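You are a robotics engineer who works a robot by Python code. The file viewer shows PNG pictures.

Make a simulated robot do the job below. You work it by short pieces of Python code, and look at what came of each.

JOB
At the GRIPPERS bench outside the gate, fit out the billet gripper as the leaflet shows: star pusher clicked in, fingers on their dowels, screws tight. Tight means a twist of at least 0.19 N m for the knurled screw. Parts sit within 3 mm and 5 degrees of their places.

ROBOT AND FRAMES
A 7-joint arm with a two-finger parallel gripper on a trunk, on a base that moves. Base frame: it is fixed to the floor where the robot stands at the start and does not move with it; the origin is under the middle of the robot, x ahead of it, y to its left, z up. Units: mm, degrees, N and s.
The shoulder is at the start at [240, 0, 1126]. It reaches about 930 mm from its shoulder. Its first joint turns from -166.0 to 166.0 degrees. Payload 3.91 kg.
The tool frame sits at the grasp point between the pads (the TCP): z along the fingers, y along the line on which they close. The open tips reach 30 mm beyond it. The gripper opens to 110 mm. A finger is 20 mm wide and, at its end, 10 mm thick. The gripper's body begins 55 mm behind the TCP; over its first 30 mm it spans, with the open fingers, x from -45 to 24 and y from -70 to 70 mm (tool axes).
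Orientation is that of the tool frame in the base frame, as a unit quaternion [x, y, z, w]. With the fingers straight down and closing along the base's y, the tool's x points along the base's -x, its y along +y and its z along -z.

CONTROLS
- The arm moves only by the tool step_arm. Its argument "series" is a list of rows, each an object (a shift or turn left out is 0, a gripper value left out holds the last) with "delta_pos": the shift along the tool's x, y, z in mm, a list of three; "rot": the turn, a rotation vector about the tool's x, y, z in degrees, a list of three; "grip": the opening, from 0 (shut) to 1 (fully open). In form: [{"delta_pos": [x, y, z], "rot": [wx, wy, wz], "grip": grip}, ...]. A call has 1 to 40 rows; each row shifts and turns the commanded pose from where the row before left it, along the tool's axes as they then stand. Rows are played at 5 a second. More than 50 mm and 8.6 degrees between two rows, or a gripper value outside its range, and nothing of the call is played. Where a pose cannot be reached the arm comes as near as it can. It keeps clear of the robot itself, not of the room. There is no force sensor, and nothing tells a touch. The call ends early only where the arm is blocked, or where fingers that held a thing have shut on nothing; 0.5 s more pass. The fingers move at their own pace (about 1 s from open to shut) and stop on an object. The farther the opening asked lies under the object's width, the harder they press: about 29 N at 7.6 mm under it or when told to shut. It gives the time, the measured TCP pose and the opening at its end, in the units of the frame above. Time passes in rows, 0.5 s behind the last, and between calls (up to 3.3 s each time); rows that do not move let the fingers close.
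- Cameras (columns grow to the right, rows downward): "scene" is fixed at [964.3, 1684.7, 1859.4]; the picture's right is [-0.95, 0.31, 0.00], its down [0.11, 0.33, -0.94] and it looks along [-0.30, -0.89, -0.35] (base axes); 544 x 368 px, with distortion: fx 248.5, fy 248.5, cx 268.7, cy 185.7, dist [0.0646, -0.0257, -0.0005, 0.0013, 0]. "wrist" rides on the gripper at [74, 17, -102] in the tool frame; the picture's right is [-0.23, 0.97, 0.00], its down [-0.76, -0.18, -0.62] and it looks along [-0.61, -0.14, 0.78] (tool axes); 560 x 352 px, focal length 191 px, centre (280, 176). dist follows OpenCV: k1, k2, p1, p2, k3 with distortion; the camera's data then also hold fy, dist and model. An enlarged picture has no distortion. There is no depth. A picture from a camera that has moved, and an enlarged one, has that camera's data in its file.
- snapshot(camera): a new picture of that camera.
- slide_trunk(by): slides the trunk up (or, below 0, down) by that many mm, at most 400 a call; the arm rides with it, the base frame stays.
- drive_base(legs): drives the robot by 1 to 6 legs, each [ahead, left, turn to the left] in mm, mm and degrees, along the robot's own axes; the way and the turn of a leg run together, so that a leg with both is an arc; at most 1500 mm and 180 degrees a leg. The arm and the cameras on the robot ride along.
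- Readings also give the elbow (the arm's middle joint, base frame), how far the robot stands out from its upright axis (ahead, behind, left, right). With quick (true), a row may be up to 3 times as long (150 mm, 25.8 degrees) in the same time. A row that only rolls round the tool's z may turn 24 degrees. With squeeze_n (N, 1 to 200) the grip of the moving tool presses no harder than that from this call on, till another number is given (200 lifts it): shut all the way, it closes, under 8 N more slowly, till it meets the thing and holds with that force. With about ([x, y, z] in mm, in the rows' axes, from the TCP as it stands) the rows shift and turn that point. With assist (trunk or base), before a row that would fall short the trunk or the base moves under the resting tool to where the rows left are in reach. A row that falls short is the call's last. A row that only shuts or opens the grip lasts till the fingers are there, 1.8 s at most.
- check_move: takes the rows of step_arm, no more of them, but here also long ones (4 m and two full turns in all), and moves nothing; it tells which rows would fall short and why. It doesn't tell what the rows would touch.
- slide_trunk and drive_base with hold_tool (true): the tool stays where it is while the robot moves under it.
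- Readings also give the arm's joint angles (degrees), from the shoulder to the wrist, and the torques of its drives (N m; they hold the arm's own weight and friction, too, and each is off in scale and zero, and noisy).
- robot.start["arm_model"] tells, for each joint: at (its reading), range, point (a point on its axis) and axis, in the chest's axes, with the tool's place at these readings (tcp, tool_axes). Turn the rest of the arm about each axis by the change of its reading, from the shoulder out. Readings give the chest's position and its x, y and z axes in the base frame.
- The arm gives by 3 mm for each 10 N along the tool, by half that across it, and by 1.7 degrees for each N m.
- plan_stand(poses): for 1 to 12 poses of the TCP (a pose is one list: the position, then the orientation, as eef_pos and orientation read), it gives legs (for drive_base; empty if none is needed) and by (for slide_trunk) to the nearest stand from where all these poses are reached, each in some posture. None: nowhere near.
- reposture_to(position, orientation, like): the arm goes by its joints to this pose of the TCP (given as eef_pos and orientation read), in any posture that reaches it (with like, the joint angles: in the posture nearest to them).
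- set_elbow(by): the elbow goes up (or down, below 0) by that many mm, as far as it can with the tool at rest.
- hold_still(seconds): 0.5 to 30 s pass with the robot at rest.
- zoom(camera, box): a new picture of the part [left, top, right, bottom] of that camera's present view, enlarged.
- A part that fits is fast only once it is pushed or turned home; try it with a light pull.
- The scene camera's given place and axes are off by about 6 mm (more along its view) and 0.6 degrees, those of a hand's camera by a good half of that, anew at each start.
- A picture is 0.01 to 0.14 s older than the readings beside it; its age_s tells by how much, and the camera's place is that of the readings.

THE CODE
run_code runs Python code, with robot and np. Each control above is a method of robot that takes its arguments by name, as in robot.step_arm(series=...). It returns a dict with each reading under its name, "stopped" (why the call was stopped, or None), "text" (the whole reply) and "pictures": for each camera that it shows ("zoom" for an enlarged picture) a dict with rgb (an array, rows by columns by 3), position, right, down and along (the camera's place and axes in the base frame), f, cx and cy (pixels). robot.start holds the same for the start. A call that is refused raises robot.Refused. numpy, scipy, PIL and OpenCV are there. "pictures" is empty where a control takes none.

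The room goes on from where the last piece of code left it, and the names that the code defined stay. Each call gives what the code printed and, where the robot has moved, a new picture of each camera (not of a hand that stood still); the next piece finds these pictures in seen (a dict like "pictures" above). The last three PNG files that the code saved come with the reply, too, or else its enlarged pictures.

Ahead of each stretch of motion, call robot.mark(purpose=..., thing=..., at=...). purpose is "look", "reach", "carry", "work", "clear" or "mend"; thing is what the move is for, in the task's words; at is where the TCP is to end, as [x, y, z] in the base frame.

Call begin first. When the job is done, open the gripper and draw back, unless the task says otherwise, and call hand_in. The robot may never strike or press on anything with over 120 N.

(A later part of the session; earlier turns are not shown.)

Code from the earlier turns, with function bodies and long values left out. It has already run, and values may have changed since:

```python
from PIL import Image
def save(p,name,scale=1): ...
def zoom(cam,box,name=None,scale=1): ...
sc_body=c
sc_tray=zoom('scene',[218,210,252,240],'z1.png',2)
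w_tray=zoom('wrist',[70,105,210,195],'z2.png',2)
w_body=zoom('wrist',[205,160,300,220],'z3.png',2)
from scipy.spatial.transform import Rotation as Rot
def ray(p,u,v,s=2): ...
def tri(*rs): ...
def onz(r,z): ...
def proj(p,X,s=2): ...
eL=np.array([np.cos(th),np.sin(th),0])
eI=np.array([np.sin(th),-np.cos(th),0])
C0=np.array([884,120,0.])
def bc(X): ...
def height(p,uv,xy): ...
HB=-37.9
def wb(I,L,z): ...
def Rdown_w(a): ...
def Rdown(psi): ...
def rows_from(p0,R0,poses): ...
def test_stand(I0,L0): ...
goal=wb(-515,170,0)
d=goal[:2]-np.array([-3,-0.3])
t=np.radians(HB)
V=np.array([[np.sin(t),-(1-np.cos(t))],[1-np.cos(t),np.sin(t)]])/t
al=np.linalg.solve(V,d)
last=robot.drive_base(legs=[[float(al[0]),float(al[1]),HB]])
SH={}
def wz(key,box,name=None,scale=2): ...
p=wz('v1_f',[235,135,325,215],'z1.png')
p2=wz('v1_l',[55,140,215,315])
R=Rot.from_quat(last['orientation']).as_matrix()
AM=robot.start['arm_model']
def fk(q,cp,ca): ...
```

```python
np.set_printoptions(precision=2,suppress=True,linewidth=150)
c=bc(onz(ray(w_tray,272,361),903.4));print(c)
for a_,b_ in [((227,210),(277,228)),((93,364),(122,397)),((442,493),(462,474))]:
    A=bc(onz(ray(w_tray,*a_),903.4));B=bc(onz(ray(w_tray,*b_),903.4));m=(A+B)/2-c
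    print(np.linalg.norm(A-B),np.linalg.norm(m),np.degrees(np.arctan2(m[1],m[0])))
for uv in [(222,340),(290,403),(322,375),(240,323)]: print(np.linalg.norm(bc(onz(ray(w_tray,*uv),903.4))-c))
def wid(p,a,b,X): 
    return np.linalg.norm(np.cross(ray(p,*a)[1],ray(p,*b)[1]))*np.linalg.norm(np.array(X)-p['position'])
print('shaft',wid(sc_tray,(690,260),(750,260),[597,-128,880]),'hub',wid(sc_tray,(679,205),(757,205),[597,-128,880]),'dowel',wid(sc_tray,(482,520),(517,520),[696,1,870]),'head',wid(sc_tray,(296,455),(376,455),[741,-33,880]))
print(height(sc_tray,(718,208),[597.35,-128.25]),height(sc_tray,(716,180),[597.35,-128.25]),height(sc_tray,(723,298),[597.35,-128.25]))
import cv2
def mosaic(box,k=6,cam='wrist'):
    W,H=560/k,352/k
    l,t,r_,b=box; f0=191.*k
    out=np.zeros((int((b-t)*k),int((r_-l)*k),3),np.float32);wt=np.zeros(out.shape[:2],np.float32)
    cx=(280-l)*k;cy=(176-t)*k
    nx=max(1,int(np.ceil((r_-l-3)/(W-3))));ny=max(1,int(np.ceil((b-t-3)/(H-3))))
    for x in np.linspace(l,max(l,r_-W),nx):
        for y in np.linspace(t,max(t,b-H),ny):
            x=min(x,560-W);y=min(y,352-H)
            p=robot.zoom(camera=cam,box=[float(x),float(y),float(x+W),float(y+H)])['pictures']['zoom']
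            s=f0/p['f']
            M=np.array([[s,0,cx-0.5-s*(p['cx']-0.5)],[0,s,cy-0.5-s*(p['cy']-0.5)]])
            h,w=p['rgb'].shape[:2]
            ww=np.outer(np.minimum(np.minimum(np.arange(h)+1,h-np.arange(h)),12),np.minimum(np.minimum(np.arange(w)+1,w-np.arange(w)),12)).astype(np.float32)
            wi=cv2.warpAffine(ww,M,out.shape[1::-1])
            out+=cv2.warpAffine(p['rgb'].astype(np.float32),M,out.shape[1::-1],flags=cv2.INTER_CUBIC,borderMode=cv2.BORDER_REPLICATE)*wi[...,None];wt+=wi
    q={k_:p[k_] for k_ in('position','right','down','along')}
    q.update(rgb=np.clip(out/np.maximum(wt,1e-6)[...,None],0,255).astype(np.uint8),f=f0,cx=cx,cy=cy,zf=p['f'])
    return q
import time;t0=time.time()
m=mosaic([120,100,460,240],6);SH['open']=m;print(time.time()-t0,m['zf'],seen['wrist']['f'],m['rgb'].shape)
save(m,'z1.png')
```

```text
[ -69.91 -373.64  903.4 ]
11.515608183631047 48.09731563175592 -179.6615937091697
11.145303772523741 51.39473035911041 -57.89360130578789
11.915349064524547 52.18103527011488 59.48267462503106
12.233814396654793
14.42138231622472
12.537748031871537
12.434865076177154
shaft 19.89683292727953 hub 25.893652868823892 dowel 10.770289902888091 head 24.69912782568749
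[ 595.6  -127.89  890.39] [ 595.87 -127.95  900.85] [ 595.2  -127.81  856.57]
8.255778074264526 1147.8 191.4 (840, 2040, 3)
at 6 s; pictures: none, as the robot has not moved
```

View /workdir/runs/start0/z1.png

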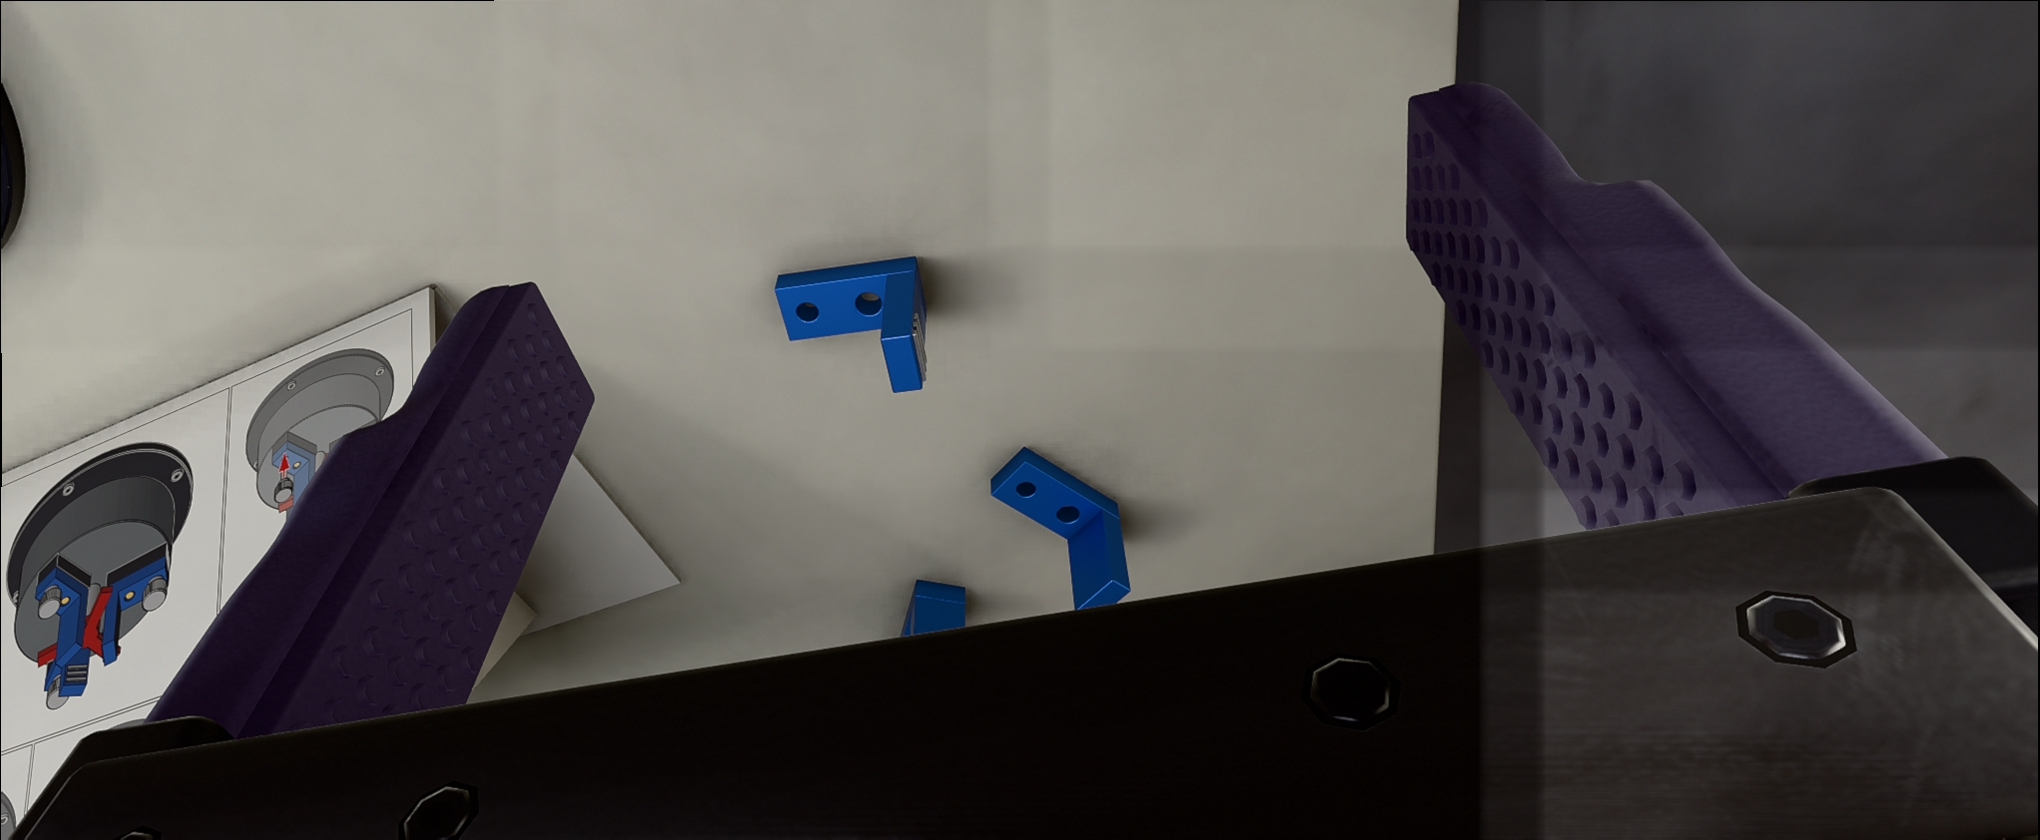

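```python
def camR(p):
    M=np.stack([p['right'],p['down'],p['along']],1);U,_,Vt=np.linalg.svd(M);return U@Vt
Rct0=np.array(AM['tool_axes'])@camR(robot.start['pictures']['wrist'])
U,_,Vt=np.linalg.svd(Rct0);Rct0=U@Vt
tct0=np.array([74,17,-102.])
with np.printoptions(precision=4): print(Rct0)
def withpose(p,R,t):
    q=dict(p);q.update(position=np.array(t,float),right=R[:,0],down=R[:,1],along=R[:,2]);return q
mt=withpose(m,Rct0,tct0)
def ony(r,y): o,d=r;return o+d*(y-o[1])/d[1]
def onx(r,x): o,d=r;return o+d*(x-o[0])/d[0]
for uv in [(533,281),(596,399),(1409,96),(1406,240)]:
    print(onz(ray(mt,*uv,s=1),30))
for uv in [(1409,96),(1440,88),(1480,82),(1510,95),(1583,181),(1650,181),(1700,230),(1760,295),(1945,457),(1790,495)]:
    print(uv,onx(ray(mt,*uv,s=1),12))
for uv in [(466,703),(1585,525),(1432,285),(1446,300)]:
    print(uv,ony(ray(mt,*uv,s=1),55*np.sign(uv[0]-1000)))
for uv in [(1796,628),(1352,690),(438,814),(135,850)]:
    print(uv,onx(ray(mt,*uv,s=1),24))
```

```text
[[-0.2266 -0.7622 -0.6064]
 [ 0.974  -0.177  -0.1415]
 [ 0.0005 -0.6227  0.7825]]
[ 12.98 -54.82  30.  ]
[ -6.59 -54.75  30.  ]
[12.51 56.9  30.  ]
[-6.8  56.74 30.  ]
(1409, 96) [12.   57.23 31.09]
(1440, 88) [12.   60.91 31.45]
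(1480, 82) [12.   65.23 30.75]
(1510, 95) [12.   66.82 25.76]
(1583, 181) [12.   65.82  3.72]
(1650, 181) [12.   70.97  1.22]
(1700, 230) [12.   70.76 -8.79]
(1760, 295) [ 12.    70.12 -19.93]
(1945, 457) [ 12.    70.78 -41.5 ]
(1790, 495) [ 12.    60.43 -42.71]
(466, 703) [ -6.83 -55.   -24.17]
(1585, 525) [ -3.78  55.   -27.29]
(1432, 285) [-3.84 55.   14.3 ]
(1446, 300) [-2.95 55.    9.49]
(1796, 628) [ 24.    47.61 -63.1 ]
(1352, 690) [ 24.    26.26 -62.96]
(438, 814) [ 24.   -26.19 -62.36]
(135, 850) [ 24.   -47.05 -61.74]
at 6 s; pictures: none, as the robot has not moved
```

```python
cur={'P':np.array([1190.0,468.2,1168.7]),'psi':-180+(-37.569-HB),'g':110.}
LOG=[]
def plan(wps,v=42,w=8.0,acc=16,blend=35,gspan=None):
    # wps: list of (I,L,z,psi); smooth path with rounded corners and eased speed
    k=v/w
    pts=[np.r_[bc(cur['P']),cur['psi']*k]]+[np.r_[q[:3],q[3]*k] for q in wps]
    path=[pts[0]]
    for i in range(1,len(pts)-1):
        a,b,c=pts[i-1:i+2];la=np.linalg.norm(b-a);lc=np.linalg.norm(c-b)
        bl=blend[i-1] if np.ndim(blend) else blend
        p0=b+(a-b)/la*min(bl,la*(0.5 if i>1 else 0.9));p2=b+(c-b)/lc*min(bl,lc*(0.5 if i<len(pts)-2 else 0.9))
        path+=[(1-t)**2*p0+2*t*(1-t)*b+t*t*p2 for t in np.linspace(0,1,15)]
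    path=np.array(path+[pts[-1]]);dd=np.diff(path,axis=0)
    s=np.r_[0,np.cumsum(np.maximum(np.linalg.norm(dd[:,:3],axis=1),np.abs(dd[:,3])))];S=s[-1]
    n=1
    while True:
        st=np.array([min(v,acc*(i+.6),acc*(n-i-.4)) for i in range(n)])
        if st.sum()>=S: break
        n+=1
    ss=np.cumsum(st)*S/st.sum()
    out=np.stack([np.interp(ss,s,path[:,j]) for j in range(4)],1);out[:,3]/=k
    return out
def play(tr,g=None,check=False,gfrom=0,**kw):
    global last
    poses=[]
    for i,q in enumerate(tr):
        gi=(g[i] if np.ndim(g) else (g if i>=gfrom else None))
        poses.append((wb(*q[:3]),Rdown(q[3]),gi))
    rows=rows_from(cur['P'],Rdown(cur['psi']),poses)
    if check:
        print(len(rows),robot.check_move(series=rows)['text']);return
    last=robot.step_arm(series=rows,**kw)
    cur['P']=poses[-1][0];cur['psi']=float(tr[-1][3])
    LOG.append((dict(cur),{k:v for k,v in last.items() if k!='pictures'}))
    rep()
def rep():
    r=last
    Pf,Rf=fk(r['joint angles'],r['chest position'],r['chest axes'])
    Rm=Rot.from_quat(r['orientation']).as_matrix()
    print('stopped:',r['stopped'],'t',r['clock'],'| cmd',bc(cur['P']),round(cur['psi'],2),'| meas-cmd',bc(r['eef_pos'])-bc(cur['P']),'fk-cmd',bc(Pf)-bc(cur['P']),
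      'rot',Rot.from_matrix(Rdown(cur['psi']).T@Rm).as_rotvec(degrees=True),Rot.from_matrix(Rdown(cur['psi']).T@Rf).as_rotvec(degrees=True))
    print('   grip',r['grip_width'],'q',r['joint angles'],'tau',r['joint torques'],'elbow',bc(r['elbow']),'chest',r['chest position'])
    if r['stopped']: print(r['text'])
def mark(purpose,thing,q): robot.mark(purpose=purpose,thing=thing,at=[round(float(v),1) for v in wb(*q[:3])])
q=(-25,0,1058,-197)
tr=plan([q]);play(tr,g=80,check=True)
mark('reach','star pusher',q)
play(tr,g=80)
print(last['text'])
```

```text
14 every row is in reach
stopped: None t 9.6 | cmd [ -25.    0. 1058.] -197.0 | meas-cmd [-0.38 -2.4  -0.8 ] fk-cmd [-0.39 -1.01  0.36] rot [-0.11 -0.2   0.02] [-0.04 -0.31  0.06]
   grip 80.1 q [-38.4, 109.9, 71.1, 136.0, 63.2, 88.1, 96.9] tau [1.21, 9.14, -7.6, -3.66, -0.25, 0.07, 0.23] elbow [   9.49  357.67 1259.  ] chest [695.2, 489.3, 1126.0]
clock: 9.6
eef_pos: [862.5, 133.7, 1057.2]
orientation: [0.461, 0.887, 0.0, 0.002]
grip_width: 80.1
joint angles: [-38.4, 109.9, 71.1, 136.0, 63.2, 88.1, 96.9]
joint torques: [1.21, 9.14, -7.6, -3.66, -0.25, 0.07, 0.23]
elbow: [1111.2, 396.4, 1259.0]
joints allow a turn about the tool's z of: [80.0, -270.0]
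trunk travel left (down, up): [-641.0, 41.0]
robot x, y, heading: [585.3, 573.7, -37.6]
stands out: [596.0, 340.0, 340.0, 340.0]
chest position: [695.2, 489.3, 1126.0]
chest axes: [[0.7926, -0.6097, 0.0], [0.6097, 0.7926, -0.0001], [0.0001, 0.0001, 1.0]]
at 10 s; pictures: scene, wrist
```

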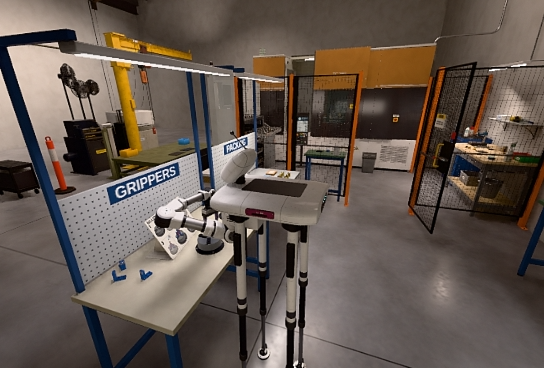

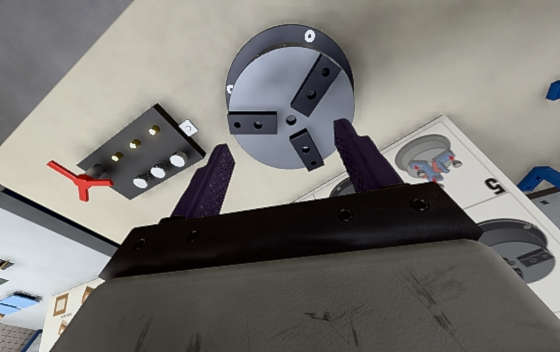

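```python
import pickle
def shot(key,box,k=6,name=None):
    m=mosaic(box,k);m['cur']=dict(cur);m['rd']={k_:v for k_,v in last.items() if k_!='pictures'};m['box']=box;SH[key]=m
    if name: save(m,name)
    return m
shot('b1',[210,15,390,185],6,'z1.png')
shot('t1',[35,95,215,208],6,'z2.png')
sc2=zoom('scene',[170,195,250,260],'z3.png',2)
```

```text
at 10 s; pictures: z1.png, z2.png, z3.png
```

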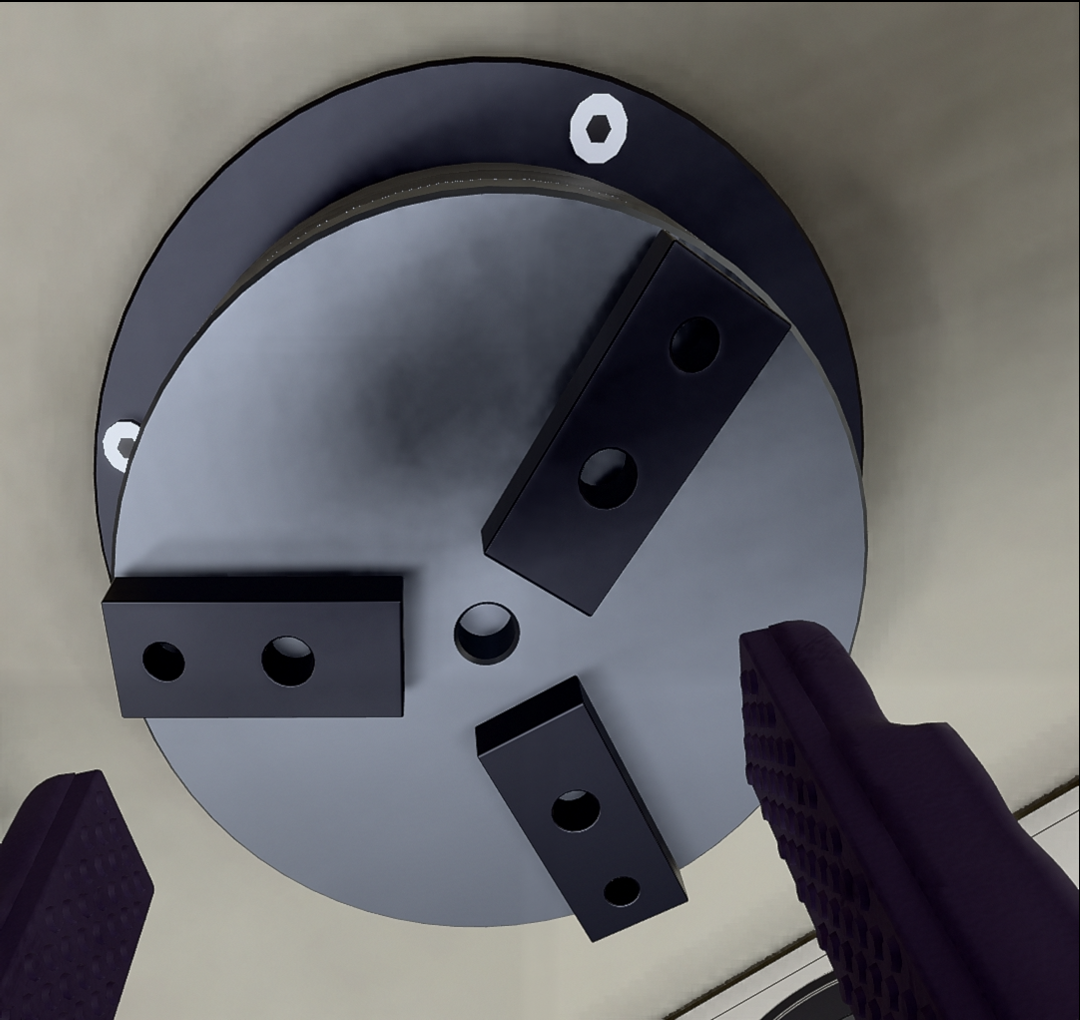

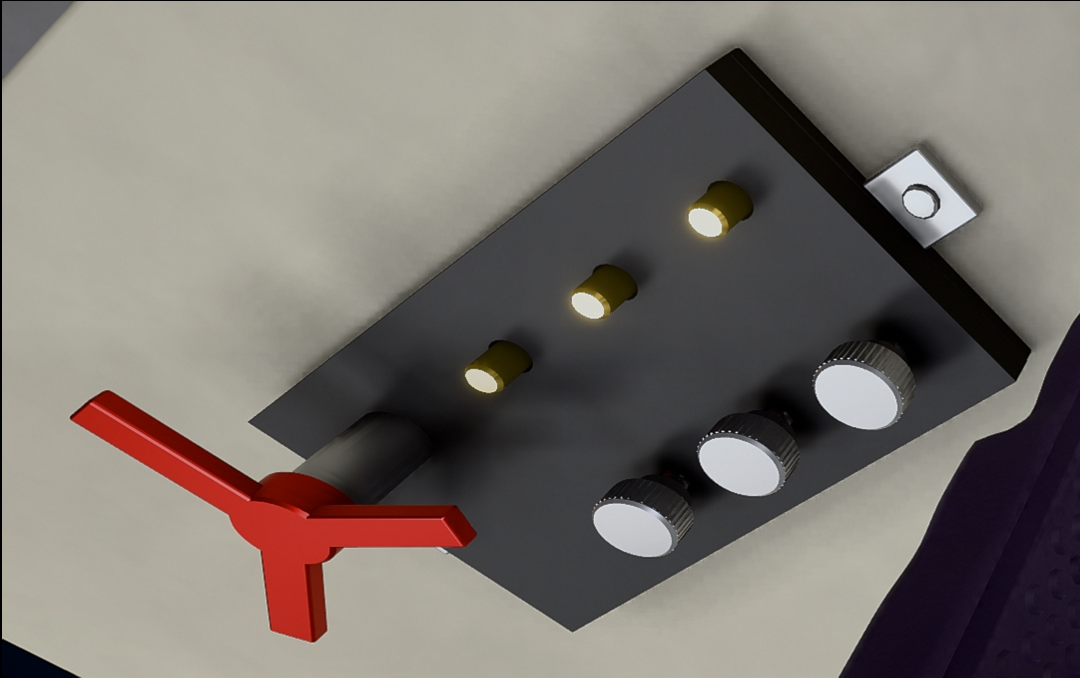

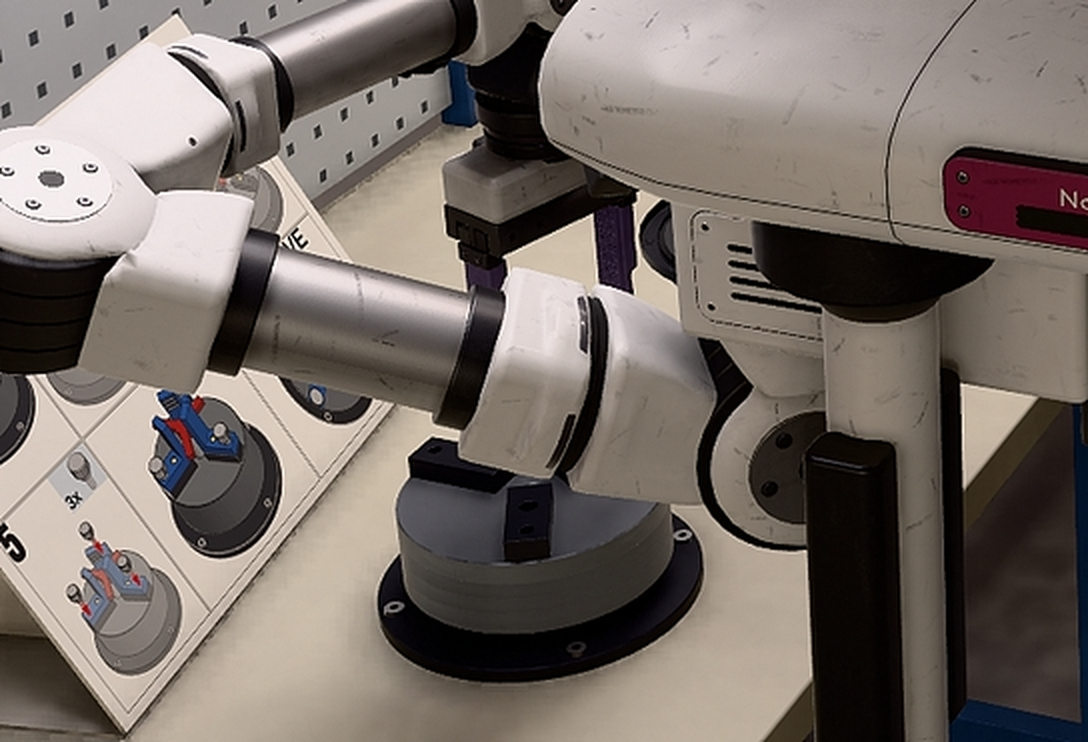

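```python
from scipy.optimize import least_squares
from scipy.ndimage import map_coordinates, gaussian_filter
RB=np.stack([eI,eL,[0,0,1.]])   # base->bench rotation
def Rz(a): return Rot.from_euler('z',a,degrees=True).as_matrix()
def rv(v): return Rot.from_rotvec(v,degrees=True).as_matrix()
def camB(p): return RB@camR(p),bc(p['position'])
def pr(p,R,t,X):
    d=(np.array(X,float)-t)@R
    return np.stack([d[...,0]/d[...,2]*p['f']+p['cx'],d[...,1]/d[...,2]*p['f']+p['cy']],-1)
M=dict(bx=0,by=0,bz=926.5,ba=0,ri=17,ro=79,hw=13,rd=42,rs=68,jh=12,hd=5.5,hs=4.3,hc=7,Rb=80,bolt_r=90,bolt_a=45,bolt_z=854,
       tx=-50,ty=-300,tz=858.5,ta=0,tw=54,tl=125,dx=-25,dy=-10,dp=50,dz=14,sx=30,sz=24,stx=-25,sty=-72,stz=45)
JA=dict(A=-120,B=0,C=120)
def bp(M,j,r,t,z=0): return Rz(M['ba']+(JA[j] if isinstance(j,str) else j))@np.array([r,t,z])+np.array([M['bx'],M['by'],M['bz']])
def tp(M,x,y,z=0): return Rz(M['ta'])@np.array([x,y,z])+np.array([M['tx'],M['ty'],M['tz']])
def pts(M):
    P={}
    for j in 'ABC':
        P[j+'d']=bp(M,j,M['rd'],0);P[j+'s']=bp(M,j,M['rs'],0)
        for n,r in(('i',M['ri']),('o',M['ro'])):
            P[j+n+'+']=bp(M,j,r,M['hw']);P[j+n+'-']=bp(M,j,r,-M['hw'])
    P['c']=bp(M,0,0,0,-M['jh'])
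    for i in range(4): P['bolt%d'%i]=bp(M,M['bolt_a']+90*i,M['bolt_r'],0,M['bolt_z']-M['bz'])
    for i in range(3):
        P['d%d'%(i+1)]=tp(M,M['dx'],M['dy']+i*M['dp'],M['dz']);P['s%d'%(i+1)]=tp(M,M['sx'],M['dy']+i*M['dp'],M['sz'])
    P['star']=tp(M,M['stx'],M['sty'],M['stz'])
    for n,a,b in(('FR',-1,-1),('FL',-1,1),('BR',1,-1),('BL',1,1)): P[n]=tp(M,a*M['tw'],b*M['tl'])
    return P
OBS=[('sc',sc_tray,2,dict(star=(716,180),d1=(641,349),d2=(572,423),d3=(499,499),s1=(484,296),s2=(411,367),s3=(335,441),FR=(839,266),BR=(547,217),FL=(543,591),BL=(225,533))),
('sc',sc_body,2,{'bolt2':(827,368),'bolt1':(612,597),'bolt0':(240,516),'As':(720,156),'Ad':(644,185),'Bs':(324,195),'Bd':(398,209),'Cs':(510,357),'Cd':(514,309)}),
('v0',w_tray,2,dict(star=(272,361),d1=(577,377),d2=(750,434),d3=(913,487),s1=(556,530),s2=(722,581),FR=(239,167),BR=(279,450))),
('v0',w_body,2,{'bolt2':(396,289),'bolt1':(867,443),'As':(322,593)}),
('v1',SH['v1_b'],2,{'bolt1':(430,121),'bolt0':(743,497),'Cs':(285,298),'Cd':(266,363),'Ad':(63,418),'Bd':(370,581),'Bs':(444,649),'Bi-':(266,521),'Bo-':(443,682),'Ai+':(185,479)}),
('b1',SH['b1'],1,{'bolt1':(598.5,128.5),'Cs':(694,345),'Cd':(608,478),'Ad':(288.5,661),'As':(164,661),'Bd':(576,811),'Bs':(622,891),'c':(487,633.5),'Ai+':(403,717),'Ao+':(122,717),'Ao-':(102,602),'Bo-':(593,942),'Bo+':(688,901),'Ci-':(591,616),'Co-':(791,327)}),
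('b1',SH['t1'],1,dict(d1=(481,380.5),d2=(587.5,305.5),d3=(705,222),s1=(635,529),s2=(741,466),s3=(858,395),FR=(249,421),BR=(573,631),FL=(705,69),BL=(1015,381)))]
views=['sc','v0','v1','b1'];V0={v:camB([o[1] for o in OBS if o[0]==v][0]) for v in views}
keys=[k for k in M if k not in('hd','hs','hc','Rb')]
tipobs=[((533,281),(1,-1)),((596,399),(-1,-1)),((1409,96),(1,1)),((1406,240),(-1,1))]
def unpack(x):
    Mm=dict(M);Mm.update(zip(keys,x));x=x[len(keys):]
    he=x[:6];vp={}
    for i,v in enumerate(views):
        d=x[6+6*i:12+6*i];R,t=V0[v]
        if v!='sc':
            Rt=R@Rct0.T;t=t+Rt@he[:3];R=Rt@rv(he[3:])@Rct0
        vp[v]=(rv(d[3:])@R,t+d[:3],d)
    return Mm,he,vp
def res(x,show=False):
    Mm,he,vp=unpack(x);P=pts(Mm);r=[he/np.array([3,3,3,.35,.35,.35])]
    for v in views: r.append(vp[v][2]/(np.array([6,6,6,.6,.6,.6]) if v=='sc' else np.array([.8,.8,.8,.1,.1,.1])))
    for v,p,s,o in OBS:
        e=np.array([pr(p,*vp[v][:2],P[k])-np.array(uv)/s for k,uv in o.items()]);r.append(e.ravel()/0.7)
        if show: print(v,np.abs(e).max(),np.sqrt((e**2).mean()))
    for uv,(a,b) in tipobs: r.append((pr(SH['open'],rv(he[3:])@Rct0,tct0+he[:3],[a*9.8,b*55,30])-uv)/4)
    if show: print(r[-4:])
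    return np.concatenate(r)
s=least_squares(res,np.r_[[M[k] for k in keys],np.zeros(6+6*len(views))]);res(s.x,True)
M1,he,vp=unpack(s.x);print({k:round(float(v),2) for k,v in M1.items()});print(he,{v:vp[v][2] for v in views})
```

```text
sc 0.6981126095728314 0.28932764480077044
sc 0.6335846245772245 0.30687413657786405
v0 1.274345014666352 0.6772204605944243
v0 0.5479372436036556 0.31914218689163176
v1 0.7976478785853942 0.35390287854584795
b1 0.9257620164650007 0.3574752220526479
b1 0.7363948679686132 0.38494433278079343
[array([ 0.28, -0.07]), array([0.33, 0.23]), array([-0.54, -0.32]), array([-0.26,  0.54])]
{'bx': 6.66, 'by': -2.03, 'bz': 931.06, 'ba': 0.02, 'ri': 18.32, 'ro': 78.59, 'hw': 12.69, 'rd': 41.99, 'rs': 67.86, 'jh': 14.03, 'hd': 5.5, 'hs': 4.3, 'hc': 7.0, 'Rb': 80.0, 'bolt_r': 89.01, 'bolt_a': 45.05, 'bolt_z': 859.32, 'tx': -43.18, 'ty': -292.06, 'tz': 864.49, 'ta': 0.04, 'tw': 54.73, 'tl': 109.68, 'dx': -28.09, 'dy': -15.17, 'dp': 49.97, 'dz': 13.09, 'sx': 28.18, 'sz': 23.25, 'stx': -26.91, 'sty': -77.0, 'stz': 43.66}
[-3.18 -0.82  1.93  0.16 -0.26 -0.06] {'sc': array([ 3.62, -7.84, -6.4 , -0.  , -0.48, -0.02]), 'v0': array([-0.4 , -0.45,  0.31, -0.02,  0.03, -0.02]), 'v1': array([ 0.36,  0.08,  0.14, -0.02, -0.08, -0.  ]), 'b1': array([-0.02,  0.51, -0.34,  0.03,  0.03,  0.03])}
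at 10 s; pictures: none, as the robot has not moved
```

```python
M.update(M1);HE=he.copy()
q=(-60.5,-352,956,-210)
mark('reach','star pusher',q)
play(plan([(-60,-345,975,-210),q],blend=40),g=80)
shot('t2',[170,50,440,215],6,'z1.png');
```

```text
stopped: None t 12.3 | cmd [ -60.5 -352.   956. ] -210.0 | meas-cmd [-1.5   0.09 -2.  ] fk-cmd [-1.04 -0.88 -0.38] rot [-0.51  0.07  0.24] [-0.38 -0.02  0.11]
   grip 80.1 q [25.3, 100.4, 96.1, 86.6, 79.3, 85.0, 99.6] tau [1.3, 17.48, -9.62, -1.74, -0.13, 0.03, 0.19] elbow [  33.23   -7.2  1187.1 ] chest [695.1, 489.2, 1126.5]
at 12 s; pictures: scene, wrist, z1.png
```

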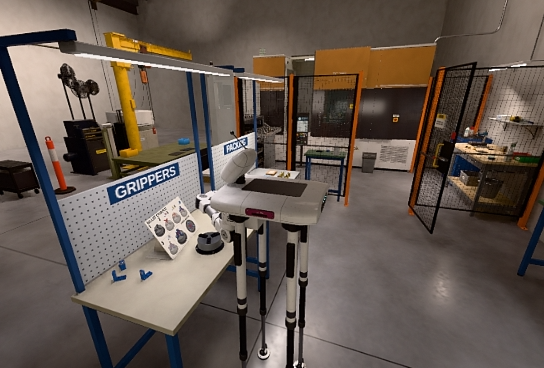

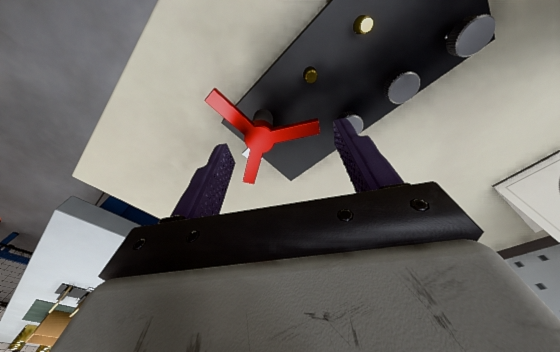

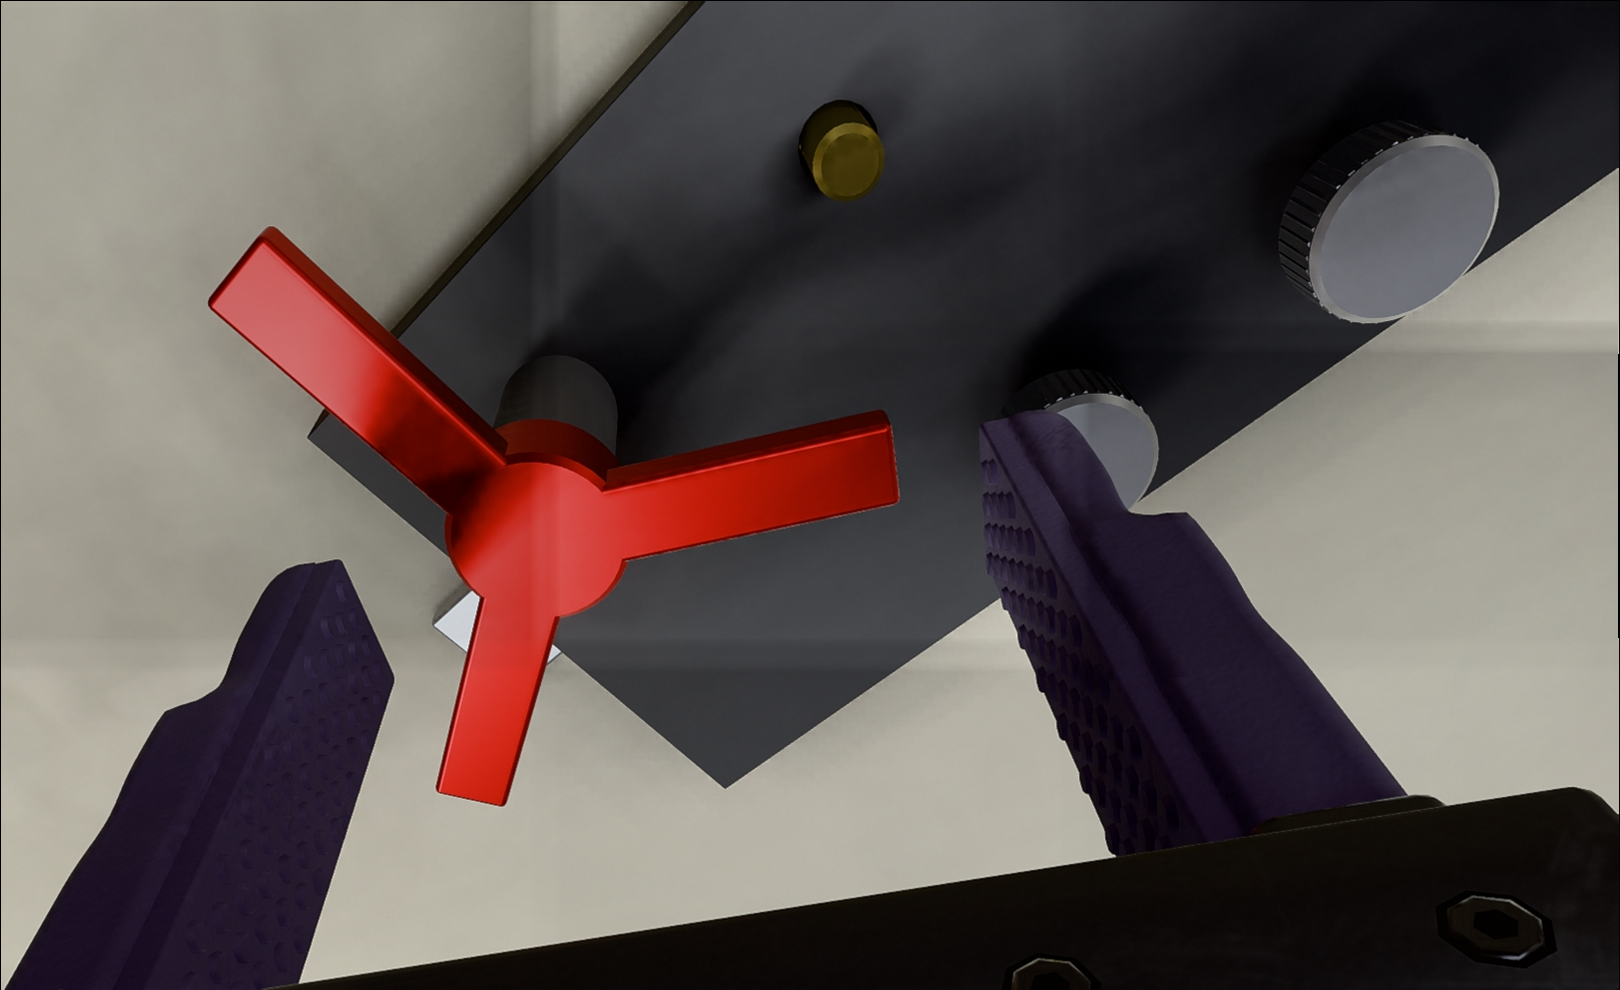

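```python
shot('t2',[170,2,510,215],6)
def seg(a,b,ds=1.0,m=1.0):
    a=np.array(a,float);b=np.array(b,float);L=np.linalg.norm(b-a);n=ds if isinstance(ds,int) else max(2,int(L/ds))
    u=(b-a)/L;return a+np.outer(np.linspace(m,L-m,n),u),np.tile(u,(n,1))
def circ(c,r,n=40,a0=0,a1=360):
    a=np.radians(np.linspace(a0,a1,n,endpoint=False));return np.array(c)+r*np.stack([np.cos(a),np.sin(a),0*a],1),np.stack([-np.sin(a),np.cos(a),0*a],1)
def cat(L): return np.concatenate([l[0] for l in L]),np.concatenate([l[1] for l in L])
def xf(c,R,t): return c[0]@R.T+t,c[1]@R.T
def hidden(X,cam,occ):
    h=np.zeros(len(X),bool)
    for kind,R,t,lo,hi in occ:
        o=(X-t)@R;d=(cam-X)@R;L=np.linalg.norm(d,axis=1);d=d/L[:,None];d=np.where(np.abs(d)<1e-9,1e-9,d)
        if kind=='box':
            a=(np.array(lo)-o)/d;b=(np.array(hi)-o)/d;t0=np.minimum(a,b).max(1);t1=np.maximum(a,b).min(1)
        else:
            A=(d[:,:2]**2).sum(1);B=(o[:,:2]*d[:,:2]).sum(1);C=(o[:,:2]**2).sum(1)-lo**2;D=B*B-A*C;sq=np.sqrt(np.maximum(D,0))
            a=(hi[0]-o[:,2])/d[:,2];b=(hi[1]-o[:,2])/d[:,2]
            t0=np.maximum((-B-sq)/A,np.minimum(a,b));t1=np.where(D>0,np.minimum((-B+sq)/A,np.maximum(a,b)),-1)
        h|=(t1>t0)&(t1>2.0)&(t0<L)
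    return h
def hand_occ(Rt,Pt,g):
    o=[('box',Rt,Pt,(-45,-72,-130),(25,72,-54))]
    for s_ in(1,-1):
        for th_,z0,z1,xw in((10.5,0,31,11),(16,-42,4,13.5),(22,-56,-40,15)):
            y=sorted([s_*(g/2-.7),s_*(g/2+th_)]);o.append(('box',Rt,Pt,(-xw,y[0],z0),(xw,y[1],z1)))
    return o
def logim(p):
    if 'lg' not in p: p['lg']=gaussian_filter(np.sqrt(p['rgb'].astype(np.float32)+8),(0.8,0.8,0))
    return p['lg']
def match(p,uv,tn,w,thr=0.18):
    n=np.stack([-tn[:,1],tn[:,0]],1);n/=np.linalg.norm(n,axis=1)[:,None];tt=np.stack([n[:,1],-n[:,0]],1)
    s_=np.arange(-w-1,w+1.01,0.5);im=logim(p);prof=0
    for k in(-1.5,0,1.5):
        Q=uv[:,None]+s_[None,:,None]*n[:,None]+k*tt[:,None]-0.5
        prof=prof+np.stack([map_coordinates(im[...,c],[Q[...,1],Q[...,0]],order=1,mode='nearest') for c in range(3)],-1)/3
    g=np.sqrt(((prof[:,2:]-prof[:,:-2])**2).mean(-1));s_=s_[1:-1]
    i=(g*np.exp(-.5*(s_/w)**2)).argmax(1);ar=np.arange(len(uv))
    for _ in range(2):
        i=np.clip(i,1,len(s_)-2);i=i+(g[ar,i+1]>g[ar,i]).astype(int)-(g[ar,i-1]>g[ar,i]).astype(int)
    ok=(i>0)&(i<len(s_)-1);i=np.clip(i,1,len(s_)-2)
    a,b,c=g[ar,i-1],g[ar,i],g[ar,i+1];off=np.clip(0.25*(a-c)/np.minimum(a-2*b+c,-1e-6),-.5,.5)
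    H,W=im.shape[:2];ok&=(b>thr)&(uv[:,0]>w+4)&(uv[:,0]<W-w-4)&(uv[:,1]>w+4)&(uv[:,1]<H-w-4)
    return uv+(s_[i]+off)[:,None]*n,n,ok
def find(p,R,t,c,w,occ):
    X,T=c;uv=pr(p,R,t,X);tn=pr(p,R,t,X+0.1*T)-uv
    m_,n,ok=match(p,uv,tn,w);ok&=~hidden(X,t,occ)&(((X-t)@R)[:,2]>10)
    return m_[ok],n[ok],ok
def eres(p,R,t,c,mt): return ((pr(p,R,t,c[0][mt[2]])-mt[0])*mt[1]).sum(1)
def rob(e,s_=0.7): return np.sign(e)*np.sqrt(np.log1p((e/s_)**2))
def draw(p,items,name,crop=None,gain=1.0,scale=1):
    im=(255*(p['rgb']/255.)**gain).astype(np.uint8).copy()
    if scale!=1: im=cv2.resize(im,None,fx=scale,fy=scale,interpolation=cv2.INTER_CUBIC if scale>1 else cv2.INTER_AREA)
    for uv,col in items:
        for u,v in np.atleast_2d(uv):
            if abs(u)<1e4 and abs(v)<1e4: cv2.circle(im,(int((u*scale-.5)*16),int((v*scale-.5)*16)),14,col,-1,cv2.LINE_AA,4)
    if crop is not None: c_=[max(0,int(v*scale)) for v in crop];im=im[c_[1]:c_[3],c_[0]:c_[2]]
    Image.fromarray(im).save(name)
def hec(he=None):
    he=HE if he is None else he;return rv(he[3:])@Rct0,tct0+he[:3]
def tool2cam(Rt,Pt,he=None): R,t=hec(he);return Rt@R,Pt+Rt@t
def tool_read(p):
    # best guess of the tool pose (bench axes) from the readings
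    R,t=camB(p);Rt=R@Rct0.T;Pt=t-Rt@tct0
    if 'rd' in p and 'joint angles' in p['rd']:
        r=p['rd'];Pf,Rf=fk(r['joint angles'],r['chest position'],r['chest axes'])
        Pt=.25*Pt+.25*bc(r['eef_pos'])+.5*bc(Pf)
        Rt=Rot.from_matrix([Rt,RB@Rf,RB@Rot.from_quat(r['orientation']).as_matrix()]).mean([1,2,1]).as_matrix()
    return Rt,Pt
def star_c(L=50,hw=6,rh=13):
    cs=[]
    for a in(0,120,240):
        cs+=[xf(c,Rz(a),0) for c in(seg((13,hw,0),(L,hw,0),25),seg((13,-hw,0),(L,-hw,0),25),seg((L,-hw,0),(L,hw,0),12,1.5),circ((0,0,0),rh,12,35,90))]
    return cat(cs)
p=SH['t2'];Rt,Pt=tool_read(p);R,t=tool2cam(Rt,Pt);P=pts(M)
print(Pt)
for uv in [(270,231),(208,303),(437,793),(505,807),(900,503),(889,421)]:
    X=onz(ray(withpose(p,R,t),uv[0],uv[1]+288,1),907.7);print(X,Rt.T@(X-Pt))
draw(p,[(pr(p,R,t,xf(star_c(),Rz(60),P['star'])[0]),(0,255,0)),(pr(p,R,t,np.array(list(P.values()))),(255,0,255))],'z1.png')
```

```text
[ -61.32 -352.38  955.14]
[-119.52 -362.56  907.7 ] [ 45.19 -38.37  47.19]
[-119.9  -375.29  907.7 ] [ 39.13 -49.57  47.11]
[ -48.15 -416.83  907.7 ] [-43.78 -49.44  47.08]
[ -38.13 -410.83  907.7 ] [-49.42 -39.21  47.15]
[ -38.09 -328.27  907.7 ] [-7.99 32.19 47.67]
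[ -48.89 -322.3   907.7 ] [ 4.35 31.92 47.67]
at 12 s; pictures: none, as the robot has not moved
```

```python
M.update(drt=3.8,srt=11.0,stL=50.5,sthw=6.0,str=13.,sta=60.,Rb=79.5,hc=7.0)
def tray_c(M,st):
    Rr=Rz(M['ta']);t=np.array([M['tx'],M['ty'],M['tz']]);w,l=M['tw'],M['tl']
    cs=[seg((-w,-l,0),(-w,l,0),60),seg((w,-l,0),(w,l,0),60),seg((-w,-l,0),(w,-l,0),40),seg((-w,l,0),(w,l,0),40)]
    for i in range(3):
        if 'd%d'%(i+1) in st: cs.append(circ((M['dx']+M['dex%d'%i],M['dy']+i*M['dp']+M['dey%d'%i],M['dz']),M['drt'],20))
        if 's%d'%(i+1) in st: cs.append(circ((M['sx']+M['sex%d'%i],M['dy']+i*M['dp']+M['sey%d'%i],M['sz']),M['srt'],30))
    if 'star' in st: cs.append(xf(star_c(M['stL'],M['sthw'],M['str']),Rz(M['sta']),np.array([M['stx'],M['sty'],M['stz']])))
    return xf(cat(cs),Rr,t)
for i in range(3): M.update({k+str(i):0. for k in('dex','dey','sex','sey')})
def body_c(M,st,cam=None):
    cs=[];t=np.array([M['bx'],M['by'],M['bz']]);ri,ro,hw=M['ri'],M['ro'],M['hw']
    for j in 'ABC':
        c=[]
        if 'F'+j not in st:
            c+=[seg((ri,hw,0),(ro,hw,0),25),seg((ri,-hw,0),(ro,-hw,0),25),seg((ri,-hw,0),(ri,hw,0),12),seg((ro,-hw,0),(ro,hw,0),12),circ((M['rs'],0,0),M['hs'],20)]
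            if 'D'+j not in st: c.append(circ((M['rd'],0,0),M['hd'],24))
        cs+=[xf(k,Rz(M['ba']+JA[j]),t) for k in c]
    if 'star' in st or 'held' in st: cs.append(circ(t-[0,0,M['jh']],M['hc'],30))
    cs.append(circ(t-[0,0,M['jh']],M['Rb'],120))
    return cat(cs)
I3=np.eye(3)
def star_occ(Rs,ts):
    return [('cyl',Rs,ts,13.5,(-12,0)),('cyl',Rs,ts,10.5,(-44,0))]+[('box',Rs@Rz(a),ts,(0,-6.5,-6),(51,6.5,0)) for a in(0,120,240)]
def scene_occ(M,st):
    P=pts(M);o=[]
    for j in 'ABC': o.append(('box',Rz(M['ba']+JA[j]),bp(M,0,0,0),(M['ri']-.3,-M['hw']-.3,-M['jh']-2),(M['ro']+.3,M['hw']+.3,0)))
    for k in st:
        if k=='star': o+=star_occ(Rz(60),P['star'])
        elif k[0]=='d': o.append(('cyl',I3,P[k],5.5,(-13,0)))
        elif k[0]=='s': o.append(('cyl',I3,P[k],13,(-16,0)))
        elif k[0]=='D': o.append(('cyl',I3,P[k[1]+'d'],5.5,(0,13)))
    return o+[EXTRA[k] for k in st if k in EXTRA for _ in [0] if not isinstance(EXTRA[k],list)]+[e for k in st if k in EXTRA and isinstance(EXTRA[k],list) for e in EXTRA[k]]
EXTRA={}
ST=['star','d1','d2','d3','s1','s2','s3']
VW={'v0':dict(ims=[(w_tray,'t'),(w_body,'b')],st=list(ST),g=110),'v1':dict(ims=[(SH['v1_b'],'b')],st=list(ST),g=110),
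    'b1':dict(ims=[(SH['b1'],'b'),(SH['t1'],'t')],st=list(ST),g=80),'t2':dict(ims=[(SH['t2'],'t')],st=list(ST),g=80)}
for k,v in VW.items():
    v['read']=tool_read(v['ims'][0][0])
    v['cam']=vp[k][:2] if k in vp else tool2cam(*v['read'])
def cam2tool(R,t,he=None): Rc,tc=hec(he);Rt=R@Rc.T;return Rt,t-Rt@tc
TIP=[(SH['open'],109.9,tipobs),(SH['t2'],80.1,[((341,559+288),(1,-1)),((395,680+288),(-1,-1)),((979,423+288),(1,1)),((987,570+288),(-1,1))])]
def curves(kind,M,st): return tray_c(M,st) if kind=='t' else body_c(M,st)
def bundle(vs,keys,fit_he=True,ws=(10,5,3),verbose=True):
    global HE
    for w in ws:
        mt={}
        for k in vs:
            v=VW[k];occ=scene_occ(M,v['st'])+hand_occ(*cam2tool(*v['cam']),v['g'])+(v['occ'](*cam2tool(*v['cam'])) if 'occ' in v else [])
            mt[k]=[find(p,*v['cam'],curves(kind,M,v['st']),w,occ) for p,kind in v['ims']]
        nk=len(keys);nh=6 if fit_he else 0
        def un(x):
            Mm=dict(M);Mm.update({k:M[k]+x[i] for i,k in enumerate(keys)})
            he=HE+x[nk:nk+6] if fit_he else HE
            return Mm,he,{k:(rv(x[nk+nh+6*i+3:nk+nh+6*i+6])@VW[k]['cam'][0],VW[k]['cam'][1]+x[nk+nh+6*i:nk+nh+6*i+3]) for i,k in enumerate(vs)}
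        cache={}
        def f(x,show=False):
            Mm,he,cp=un(x);r=[he/np.array([3,3,3,.35,.35,.35]),np.array([Mm[k]/.1 for k in keys if k[1:3] in('ex','ey')])]
            for p,g,ob in TIP:
                for uv,(a,b) in ob: r.append((pr(p,*hec(he),[a*9.8,b*g/2,30])-uv)/2)
            for k in vs:
                v=VW[k];Rt,Pt=cam2tool(*cp[k],he);sg=v.get('sg',1)*(1.6 if k in('v0','v1') else 1)
                dr=Rot.from_matrix(Rt@v['read'][0].T).as_rotvec(degrees=True)
                r+=[(Pt-v['read'][1])/(.5*sg),dr/(.1*sg)]
                for (p,kind),m_ in zip(v['ims'],mt[k]):
                    ck=(x[:nk].tobytes(),kind,tuple(v['st']))
                    if ck not in cache: cache[ck]=curves(kind,Mm,v['st'])
                    e=eres(p,*cp[k],cache[ck],m_);r.append(rob(e)*0.6)
                    if show: print(k,kind,len(e),'med %.2f'%np.median(np.abs(e)),'inl %.2f'%np.mean(np.abs(e)<1.5),'tool',Pt,'vs read',Pt-v['read'][1],dr)
            return np.concatenate(r)
        s=least_squares(f,np.zeros(nk+nh+6*len(vs)),diff_step=None,max_nfev=25,ftol=1e-4)
        if verbose and w==ws[-1]: f(s.x,True)
        Mm,HE,cp=un(s.x);M.update(Mm)
        for k in vs: VW[k]['cam']=cp[k]
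bundle(['t2'],[],False,(14,8,4))
ALLK=[k for k in M if not k.startswith('bolt')]
t0=time.time();bundle(list(VW),ALLK,True,(5,3));print(time.time()-t0)
print(HE,{k:round(float(v),2) for k,v in M.items()})
def ov(k,i=0,name='z1.png',more=[],**kw):
    v=VW[k];p,kind=v['ims'][i];c=curves(kind,M,v['st'])
    occ=scene_occ(M,v['st'])+hand_occ(*cam2tool(*v['cam']),v['g'])+(v['occ'](*cam2tool(*v['cam'])) if 'occ' in v else [])
    m_=find(p,*v['cam'],c,3,occ)
    draw(p,[(pr(p,*v['cam'],c[0][m_[2]]),(0,255,0))]+[(pr(p,*v['cam'],X),(255,0,255)) for X in more],name,**kw)
ov('t2',0,'z1.png',gain=.7);ov('b1',0,'z2.png',gain=.7)
```

```text
t2 t 334 med 0.63 inl 0.79 tool [ -61.49 -352.58  953.81] vs read [-0.17 -0.2  -1.34] [-0.07  0.46  0.01]
v0 t 395 med 0.23 inl 0.85 tool [-367.65  -78.51 1169.14] vs read [-0.05 -1.05  0.4 ] [-0.04  0.03 -0.1 ]
v0 b 27 med 0.24 inl 0.85 tool [-367.65  -78.51 1169.14] vs read [-0.05 -1.05  0.4 ] [-0.04  0.03 -0.1 ]
v1 b 394 med 0.21 inl 0.94 tool [  28.19  462.32 1168.25] vs read [0.04 0.08 0.37] [-0.03 -0.11 -0.01]
b1 b 474 med 0.28 inl 0.97 tool [ -24.89   -1.2  1057.28] vs read [ 0.3   0.08 -0.51] [-0.02 -0.1   0.  ]
b1 t 525 med 0.19 inl 0.89 tool [ -24.89   -1.2  1057.28] vs read [ 0.3   0.08 -0.51] [-0.02 -0.1   0.  ]
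t2 t 390 med 0.27 inl 0.89 tool [ -61.62 -352.09  955.35] vs read [-0.3   0.3   0.21] [0.06 0.1  0.02]
3.1111843585968018
[-3.28 -0.82  2.54  0.22 -0.3  -0.11] {'bx': 7.28, 'by': -3.56, 'bz': 930.29, 'ba': 0.07, 'ri': 18.27, 'ro': 79.13, 'hw': 12.83, 'rd': 42.09, 'rs': 68.13, 'jh': 13.69, 'hd': 5.38, 'hs': 4.24, 'hc': 7.18, 'Rb': 80.23, 'bolt_r': 89.01, 'bolt_a': 45.05, 'bolt_z': 859.32, 'tx': -42.58, 'ty': -292.64, 'tz': 865.86, 'ta': 0.13, 'tw': 54.79, 'tl': 109.77, 'dx': -27.91, 'dy': -14.76, 'dp': 49.83, 'dz': 13.15, 'sx': 27.9, 'sz': 24.29, 'stx': -27.97, 'sty': -75.0, 'stz': 45.41, 'drt': 4.14, 'srt': 11.1, 'stL': 49.78, 'sthw': 5.86, 'str': 12.82, 'sta': 60.05, 'dex0': 0.01, 'dey0': -0.01, 'sex0': 0.01, 'sey0': 0.02, 'dex1': -0.03, 'dey1': -0.01, 'sex1': -0.01, 'sey1': -0.01, 'dex2': 0.02, 'dey2': 0.01, 'sex2': -0.0, 'sey2': 0.0}
at 12 s; pictures: z2.png
```

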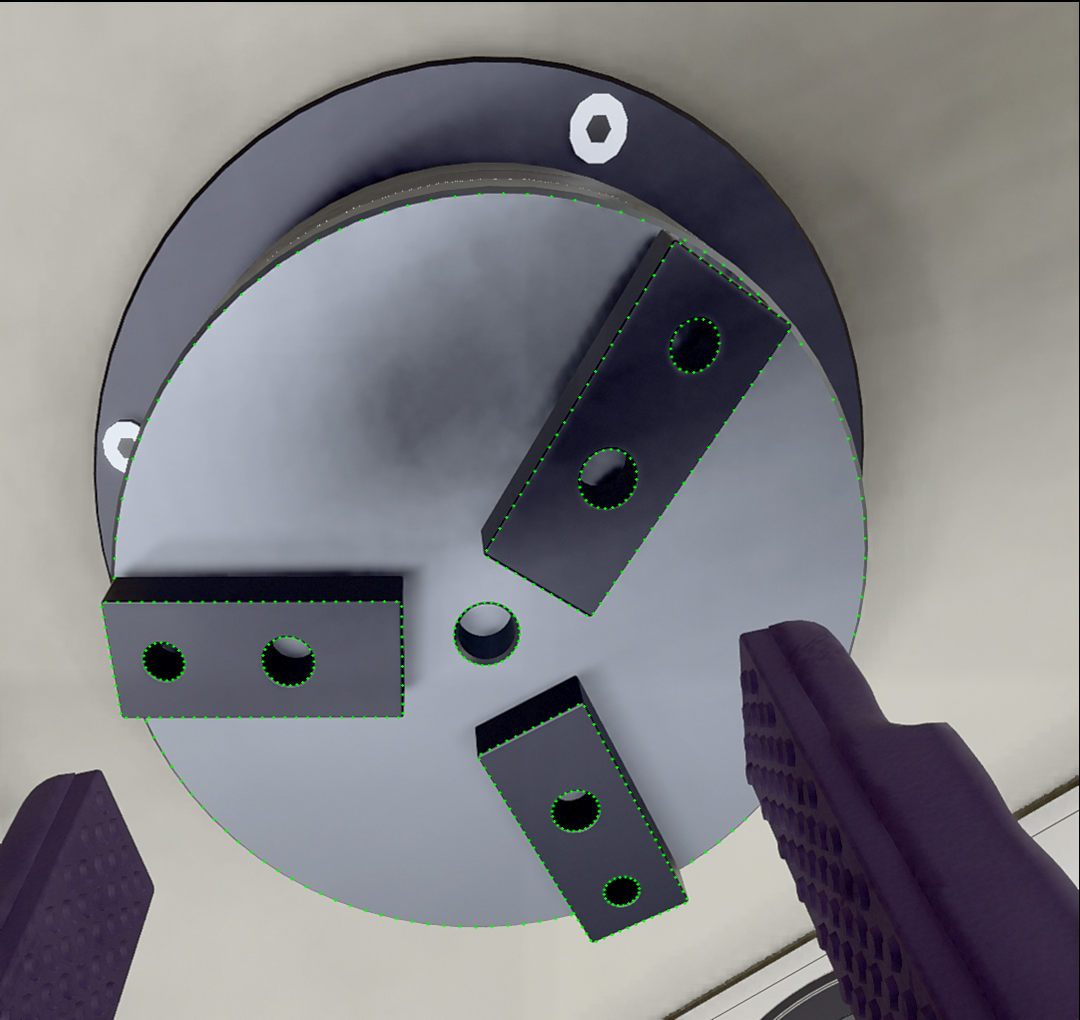

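```python
FIX=dict(dp=50.,dx=-28.,sx=28.,rd=42.,rs=68.)
M.update(FIX);ALLK=[k for k in ALLK if k not in FIX]
bundle(list(VW),ALLK,True,(5,3,3))
print(HE,{k:round(float(v),2) for k,v in M.items()})
ov('t2',0,'z1.png',gain=.7,scale=.6)
Rt,Pt=cam2tool(*VW['t2']['cam']);P=pts(M)
print(P['star'],'in tool',Rt.T@(P['star']-Pt),'rot vs cmd',Rot.from_matrix((RB@Rdown(cur['psi'])).T@Rt).as_rotvec(degrees=True))
```

```text
v0 t 380 med 0.21 inl 0.90 tool [-367.92  -78.32 1169.61] vs read [-0.32 -0.85  0.87] [-0.03  0.04 -0.12]
v0 b 29 med 0.51 inl 0.69 tool [-367.92  -78.32 1169.61] vs read [-0.32 -0.85  0.87] [-0.03  0.04 -0.12]
v1 b 395 med 0.20 inl 0.94 tool [  28.13  462.01 1168.23] vs read [-0.02 -0.23  0.35] [-0.01 -0.09 -0.01]
b1 b 472 med 0.27 inl 0.96 tool [ -24.8    -1.03 1057.17] vs read [ 0.39  0.24 -0.62] [-0.04 -0.07  0.01]
b1 t 547 med 0.23 inl 0.85 tool [ -24.8    -1.03 1057.17] vs read [ 0.39  0.24 -0.62] [-0.04 -0.07  0.01]
t2 t 370 med 0.27 inl 0.94 tool [ -61.57 -352.2   955.29] vs read [-0.25  0.18  0.14] [0.05 0.07 0.03]
v0 t 380 med 0.22 inl 0.90 tool [-367.92  -78.31 1169.61] vs read [-0.32 -0.85  0.88] [-0.03  0.04 -0.12]
v0 b 29 med 0.51 inl 0.69 tool [-367.92  -78.31 1169.61] vs read [-0.32 -0.85  0.88] [-0.03  0.04 -0.12]
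v1 b 395 med 0.20 inl 0.94 tool [  28.14  462.   1168.23] vs read [-0.02 -0.23  0.36] [-0.01 -0.09 -0.01]
b1 b 473 med 0.28 inl 0.96 tool [ -24.81   -1.04 1057.16] vs read [ 0.38  0.23 -0.62] [-0.04 -0.08  0.01]
b1 t 545 med 0.22 inl 0.86 tool [ -24.81   -1.04 1057.16] vs read [ 0.38  0.23 -0.62] [-0.04 -0.08  0.01]
t2 t 382 med 0.24 inl 0.95 tool [ -61.57 -352.2   955.28] vs read [-0.25  0.19  0.14] [0.06 0.08 0.03]
[-3.29 -0.81  2.54  0.23 -0.3  -0.12] {'bx': 7.18, 'by': -3.38, 'bz': 930.5, 'ba': 0.09, 'ri': 18.24, 'ro': 79.02, 'hw': 12.81, 'rd': 42.0, 'rs': 68.0, 'jh': 13.72, 'hd': 5.37, 'hs': 4.22, 'hc': 7.17, 'Rb': 80.13, 'bolt_r': 89.01, 'bolt_a': 45.05, 'bolt_z': 859.32, 'tx': -42.47, 'ty': -292.75, 'tz': 865.66, 'ta': 0.14, 'tw': 54.83, 'tl': 109.86, 'dx': -28.0, 'dy': -15.07, 'dp': 50.0, 'dz': 13.05, 'sx': 28.0, 'sz': 24.13, 'stx': -28.01, 'sty': -75.02, 'stz': 45.52, 'drt': 4.06, 'srt': 11.01, 'stL': 49.79, 'sthw': 5.84, 'str': 12.82, 'sta': 60.04, 'dex0': 0.05, 'dey0': 0.02, 'sex0': -0.02, 'sey0': -0.0, 'dex1': 0.04, 'dey1': 0.02, 'sex1': -0.02, 'sey1': -0.01, 'dex2': 0.05, 'dey2': -0.01, 'sex2': -0.02, 'sey2': -0.03}
[ -70.29 -367.84  911.18] in tool [ -0.39 -18.23  43.98] rot vs cmd [-0.41  0.12  0.13]
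at 12 s; pictures: z1.png
```

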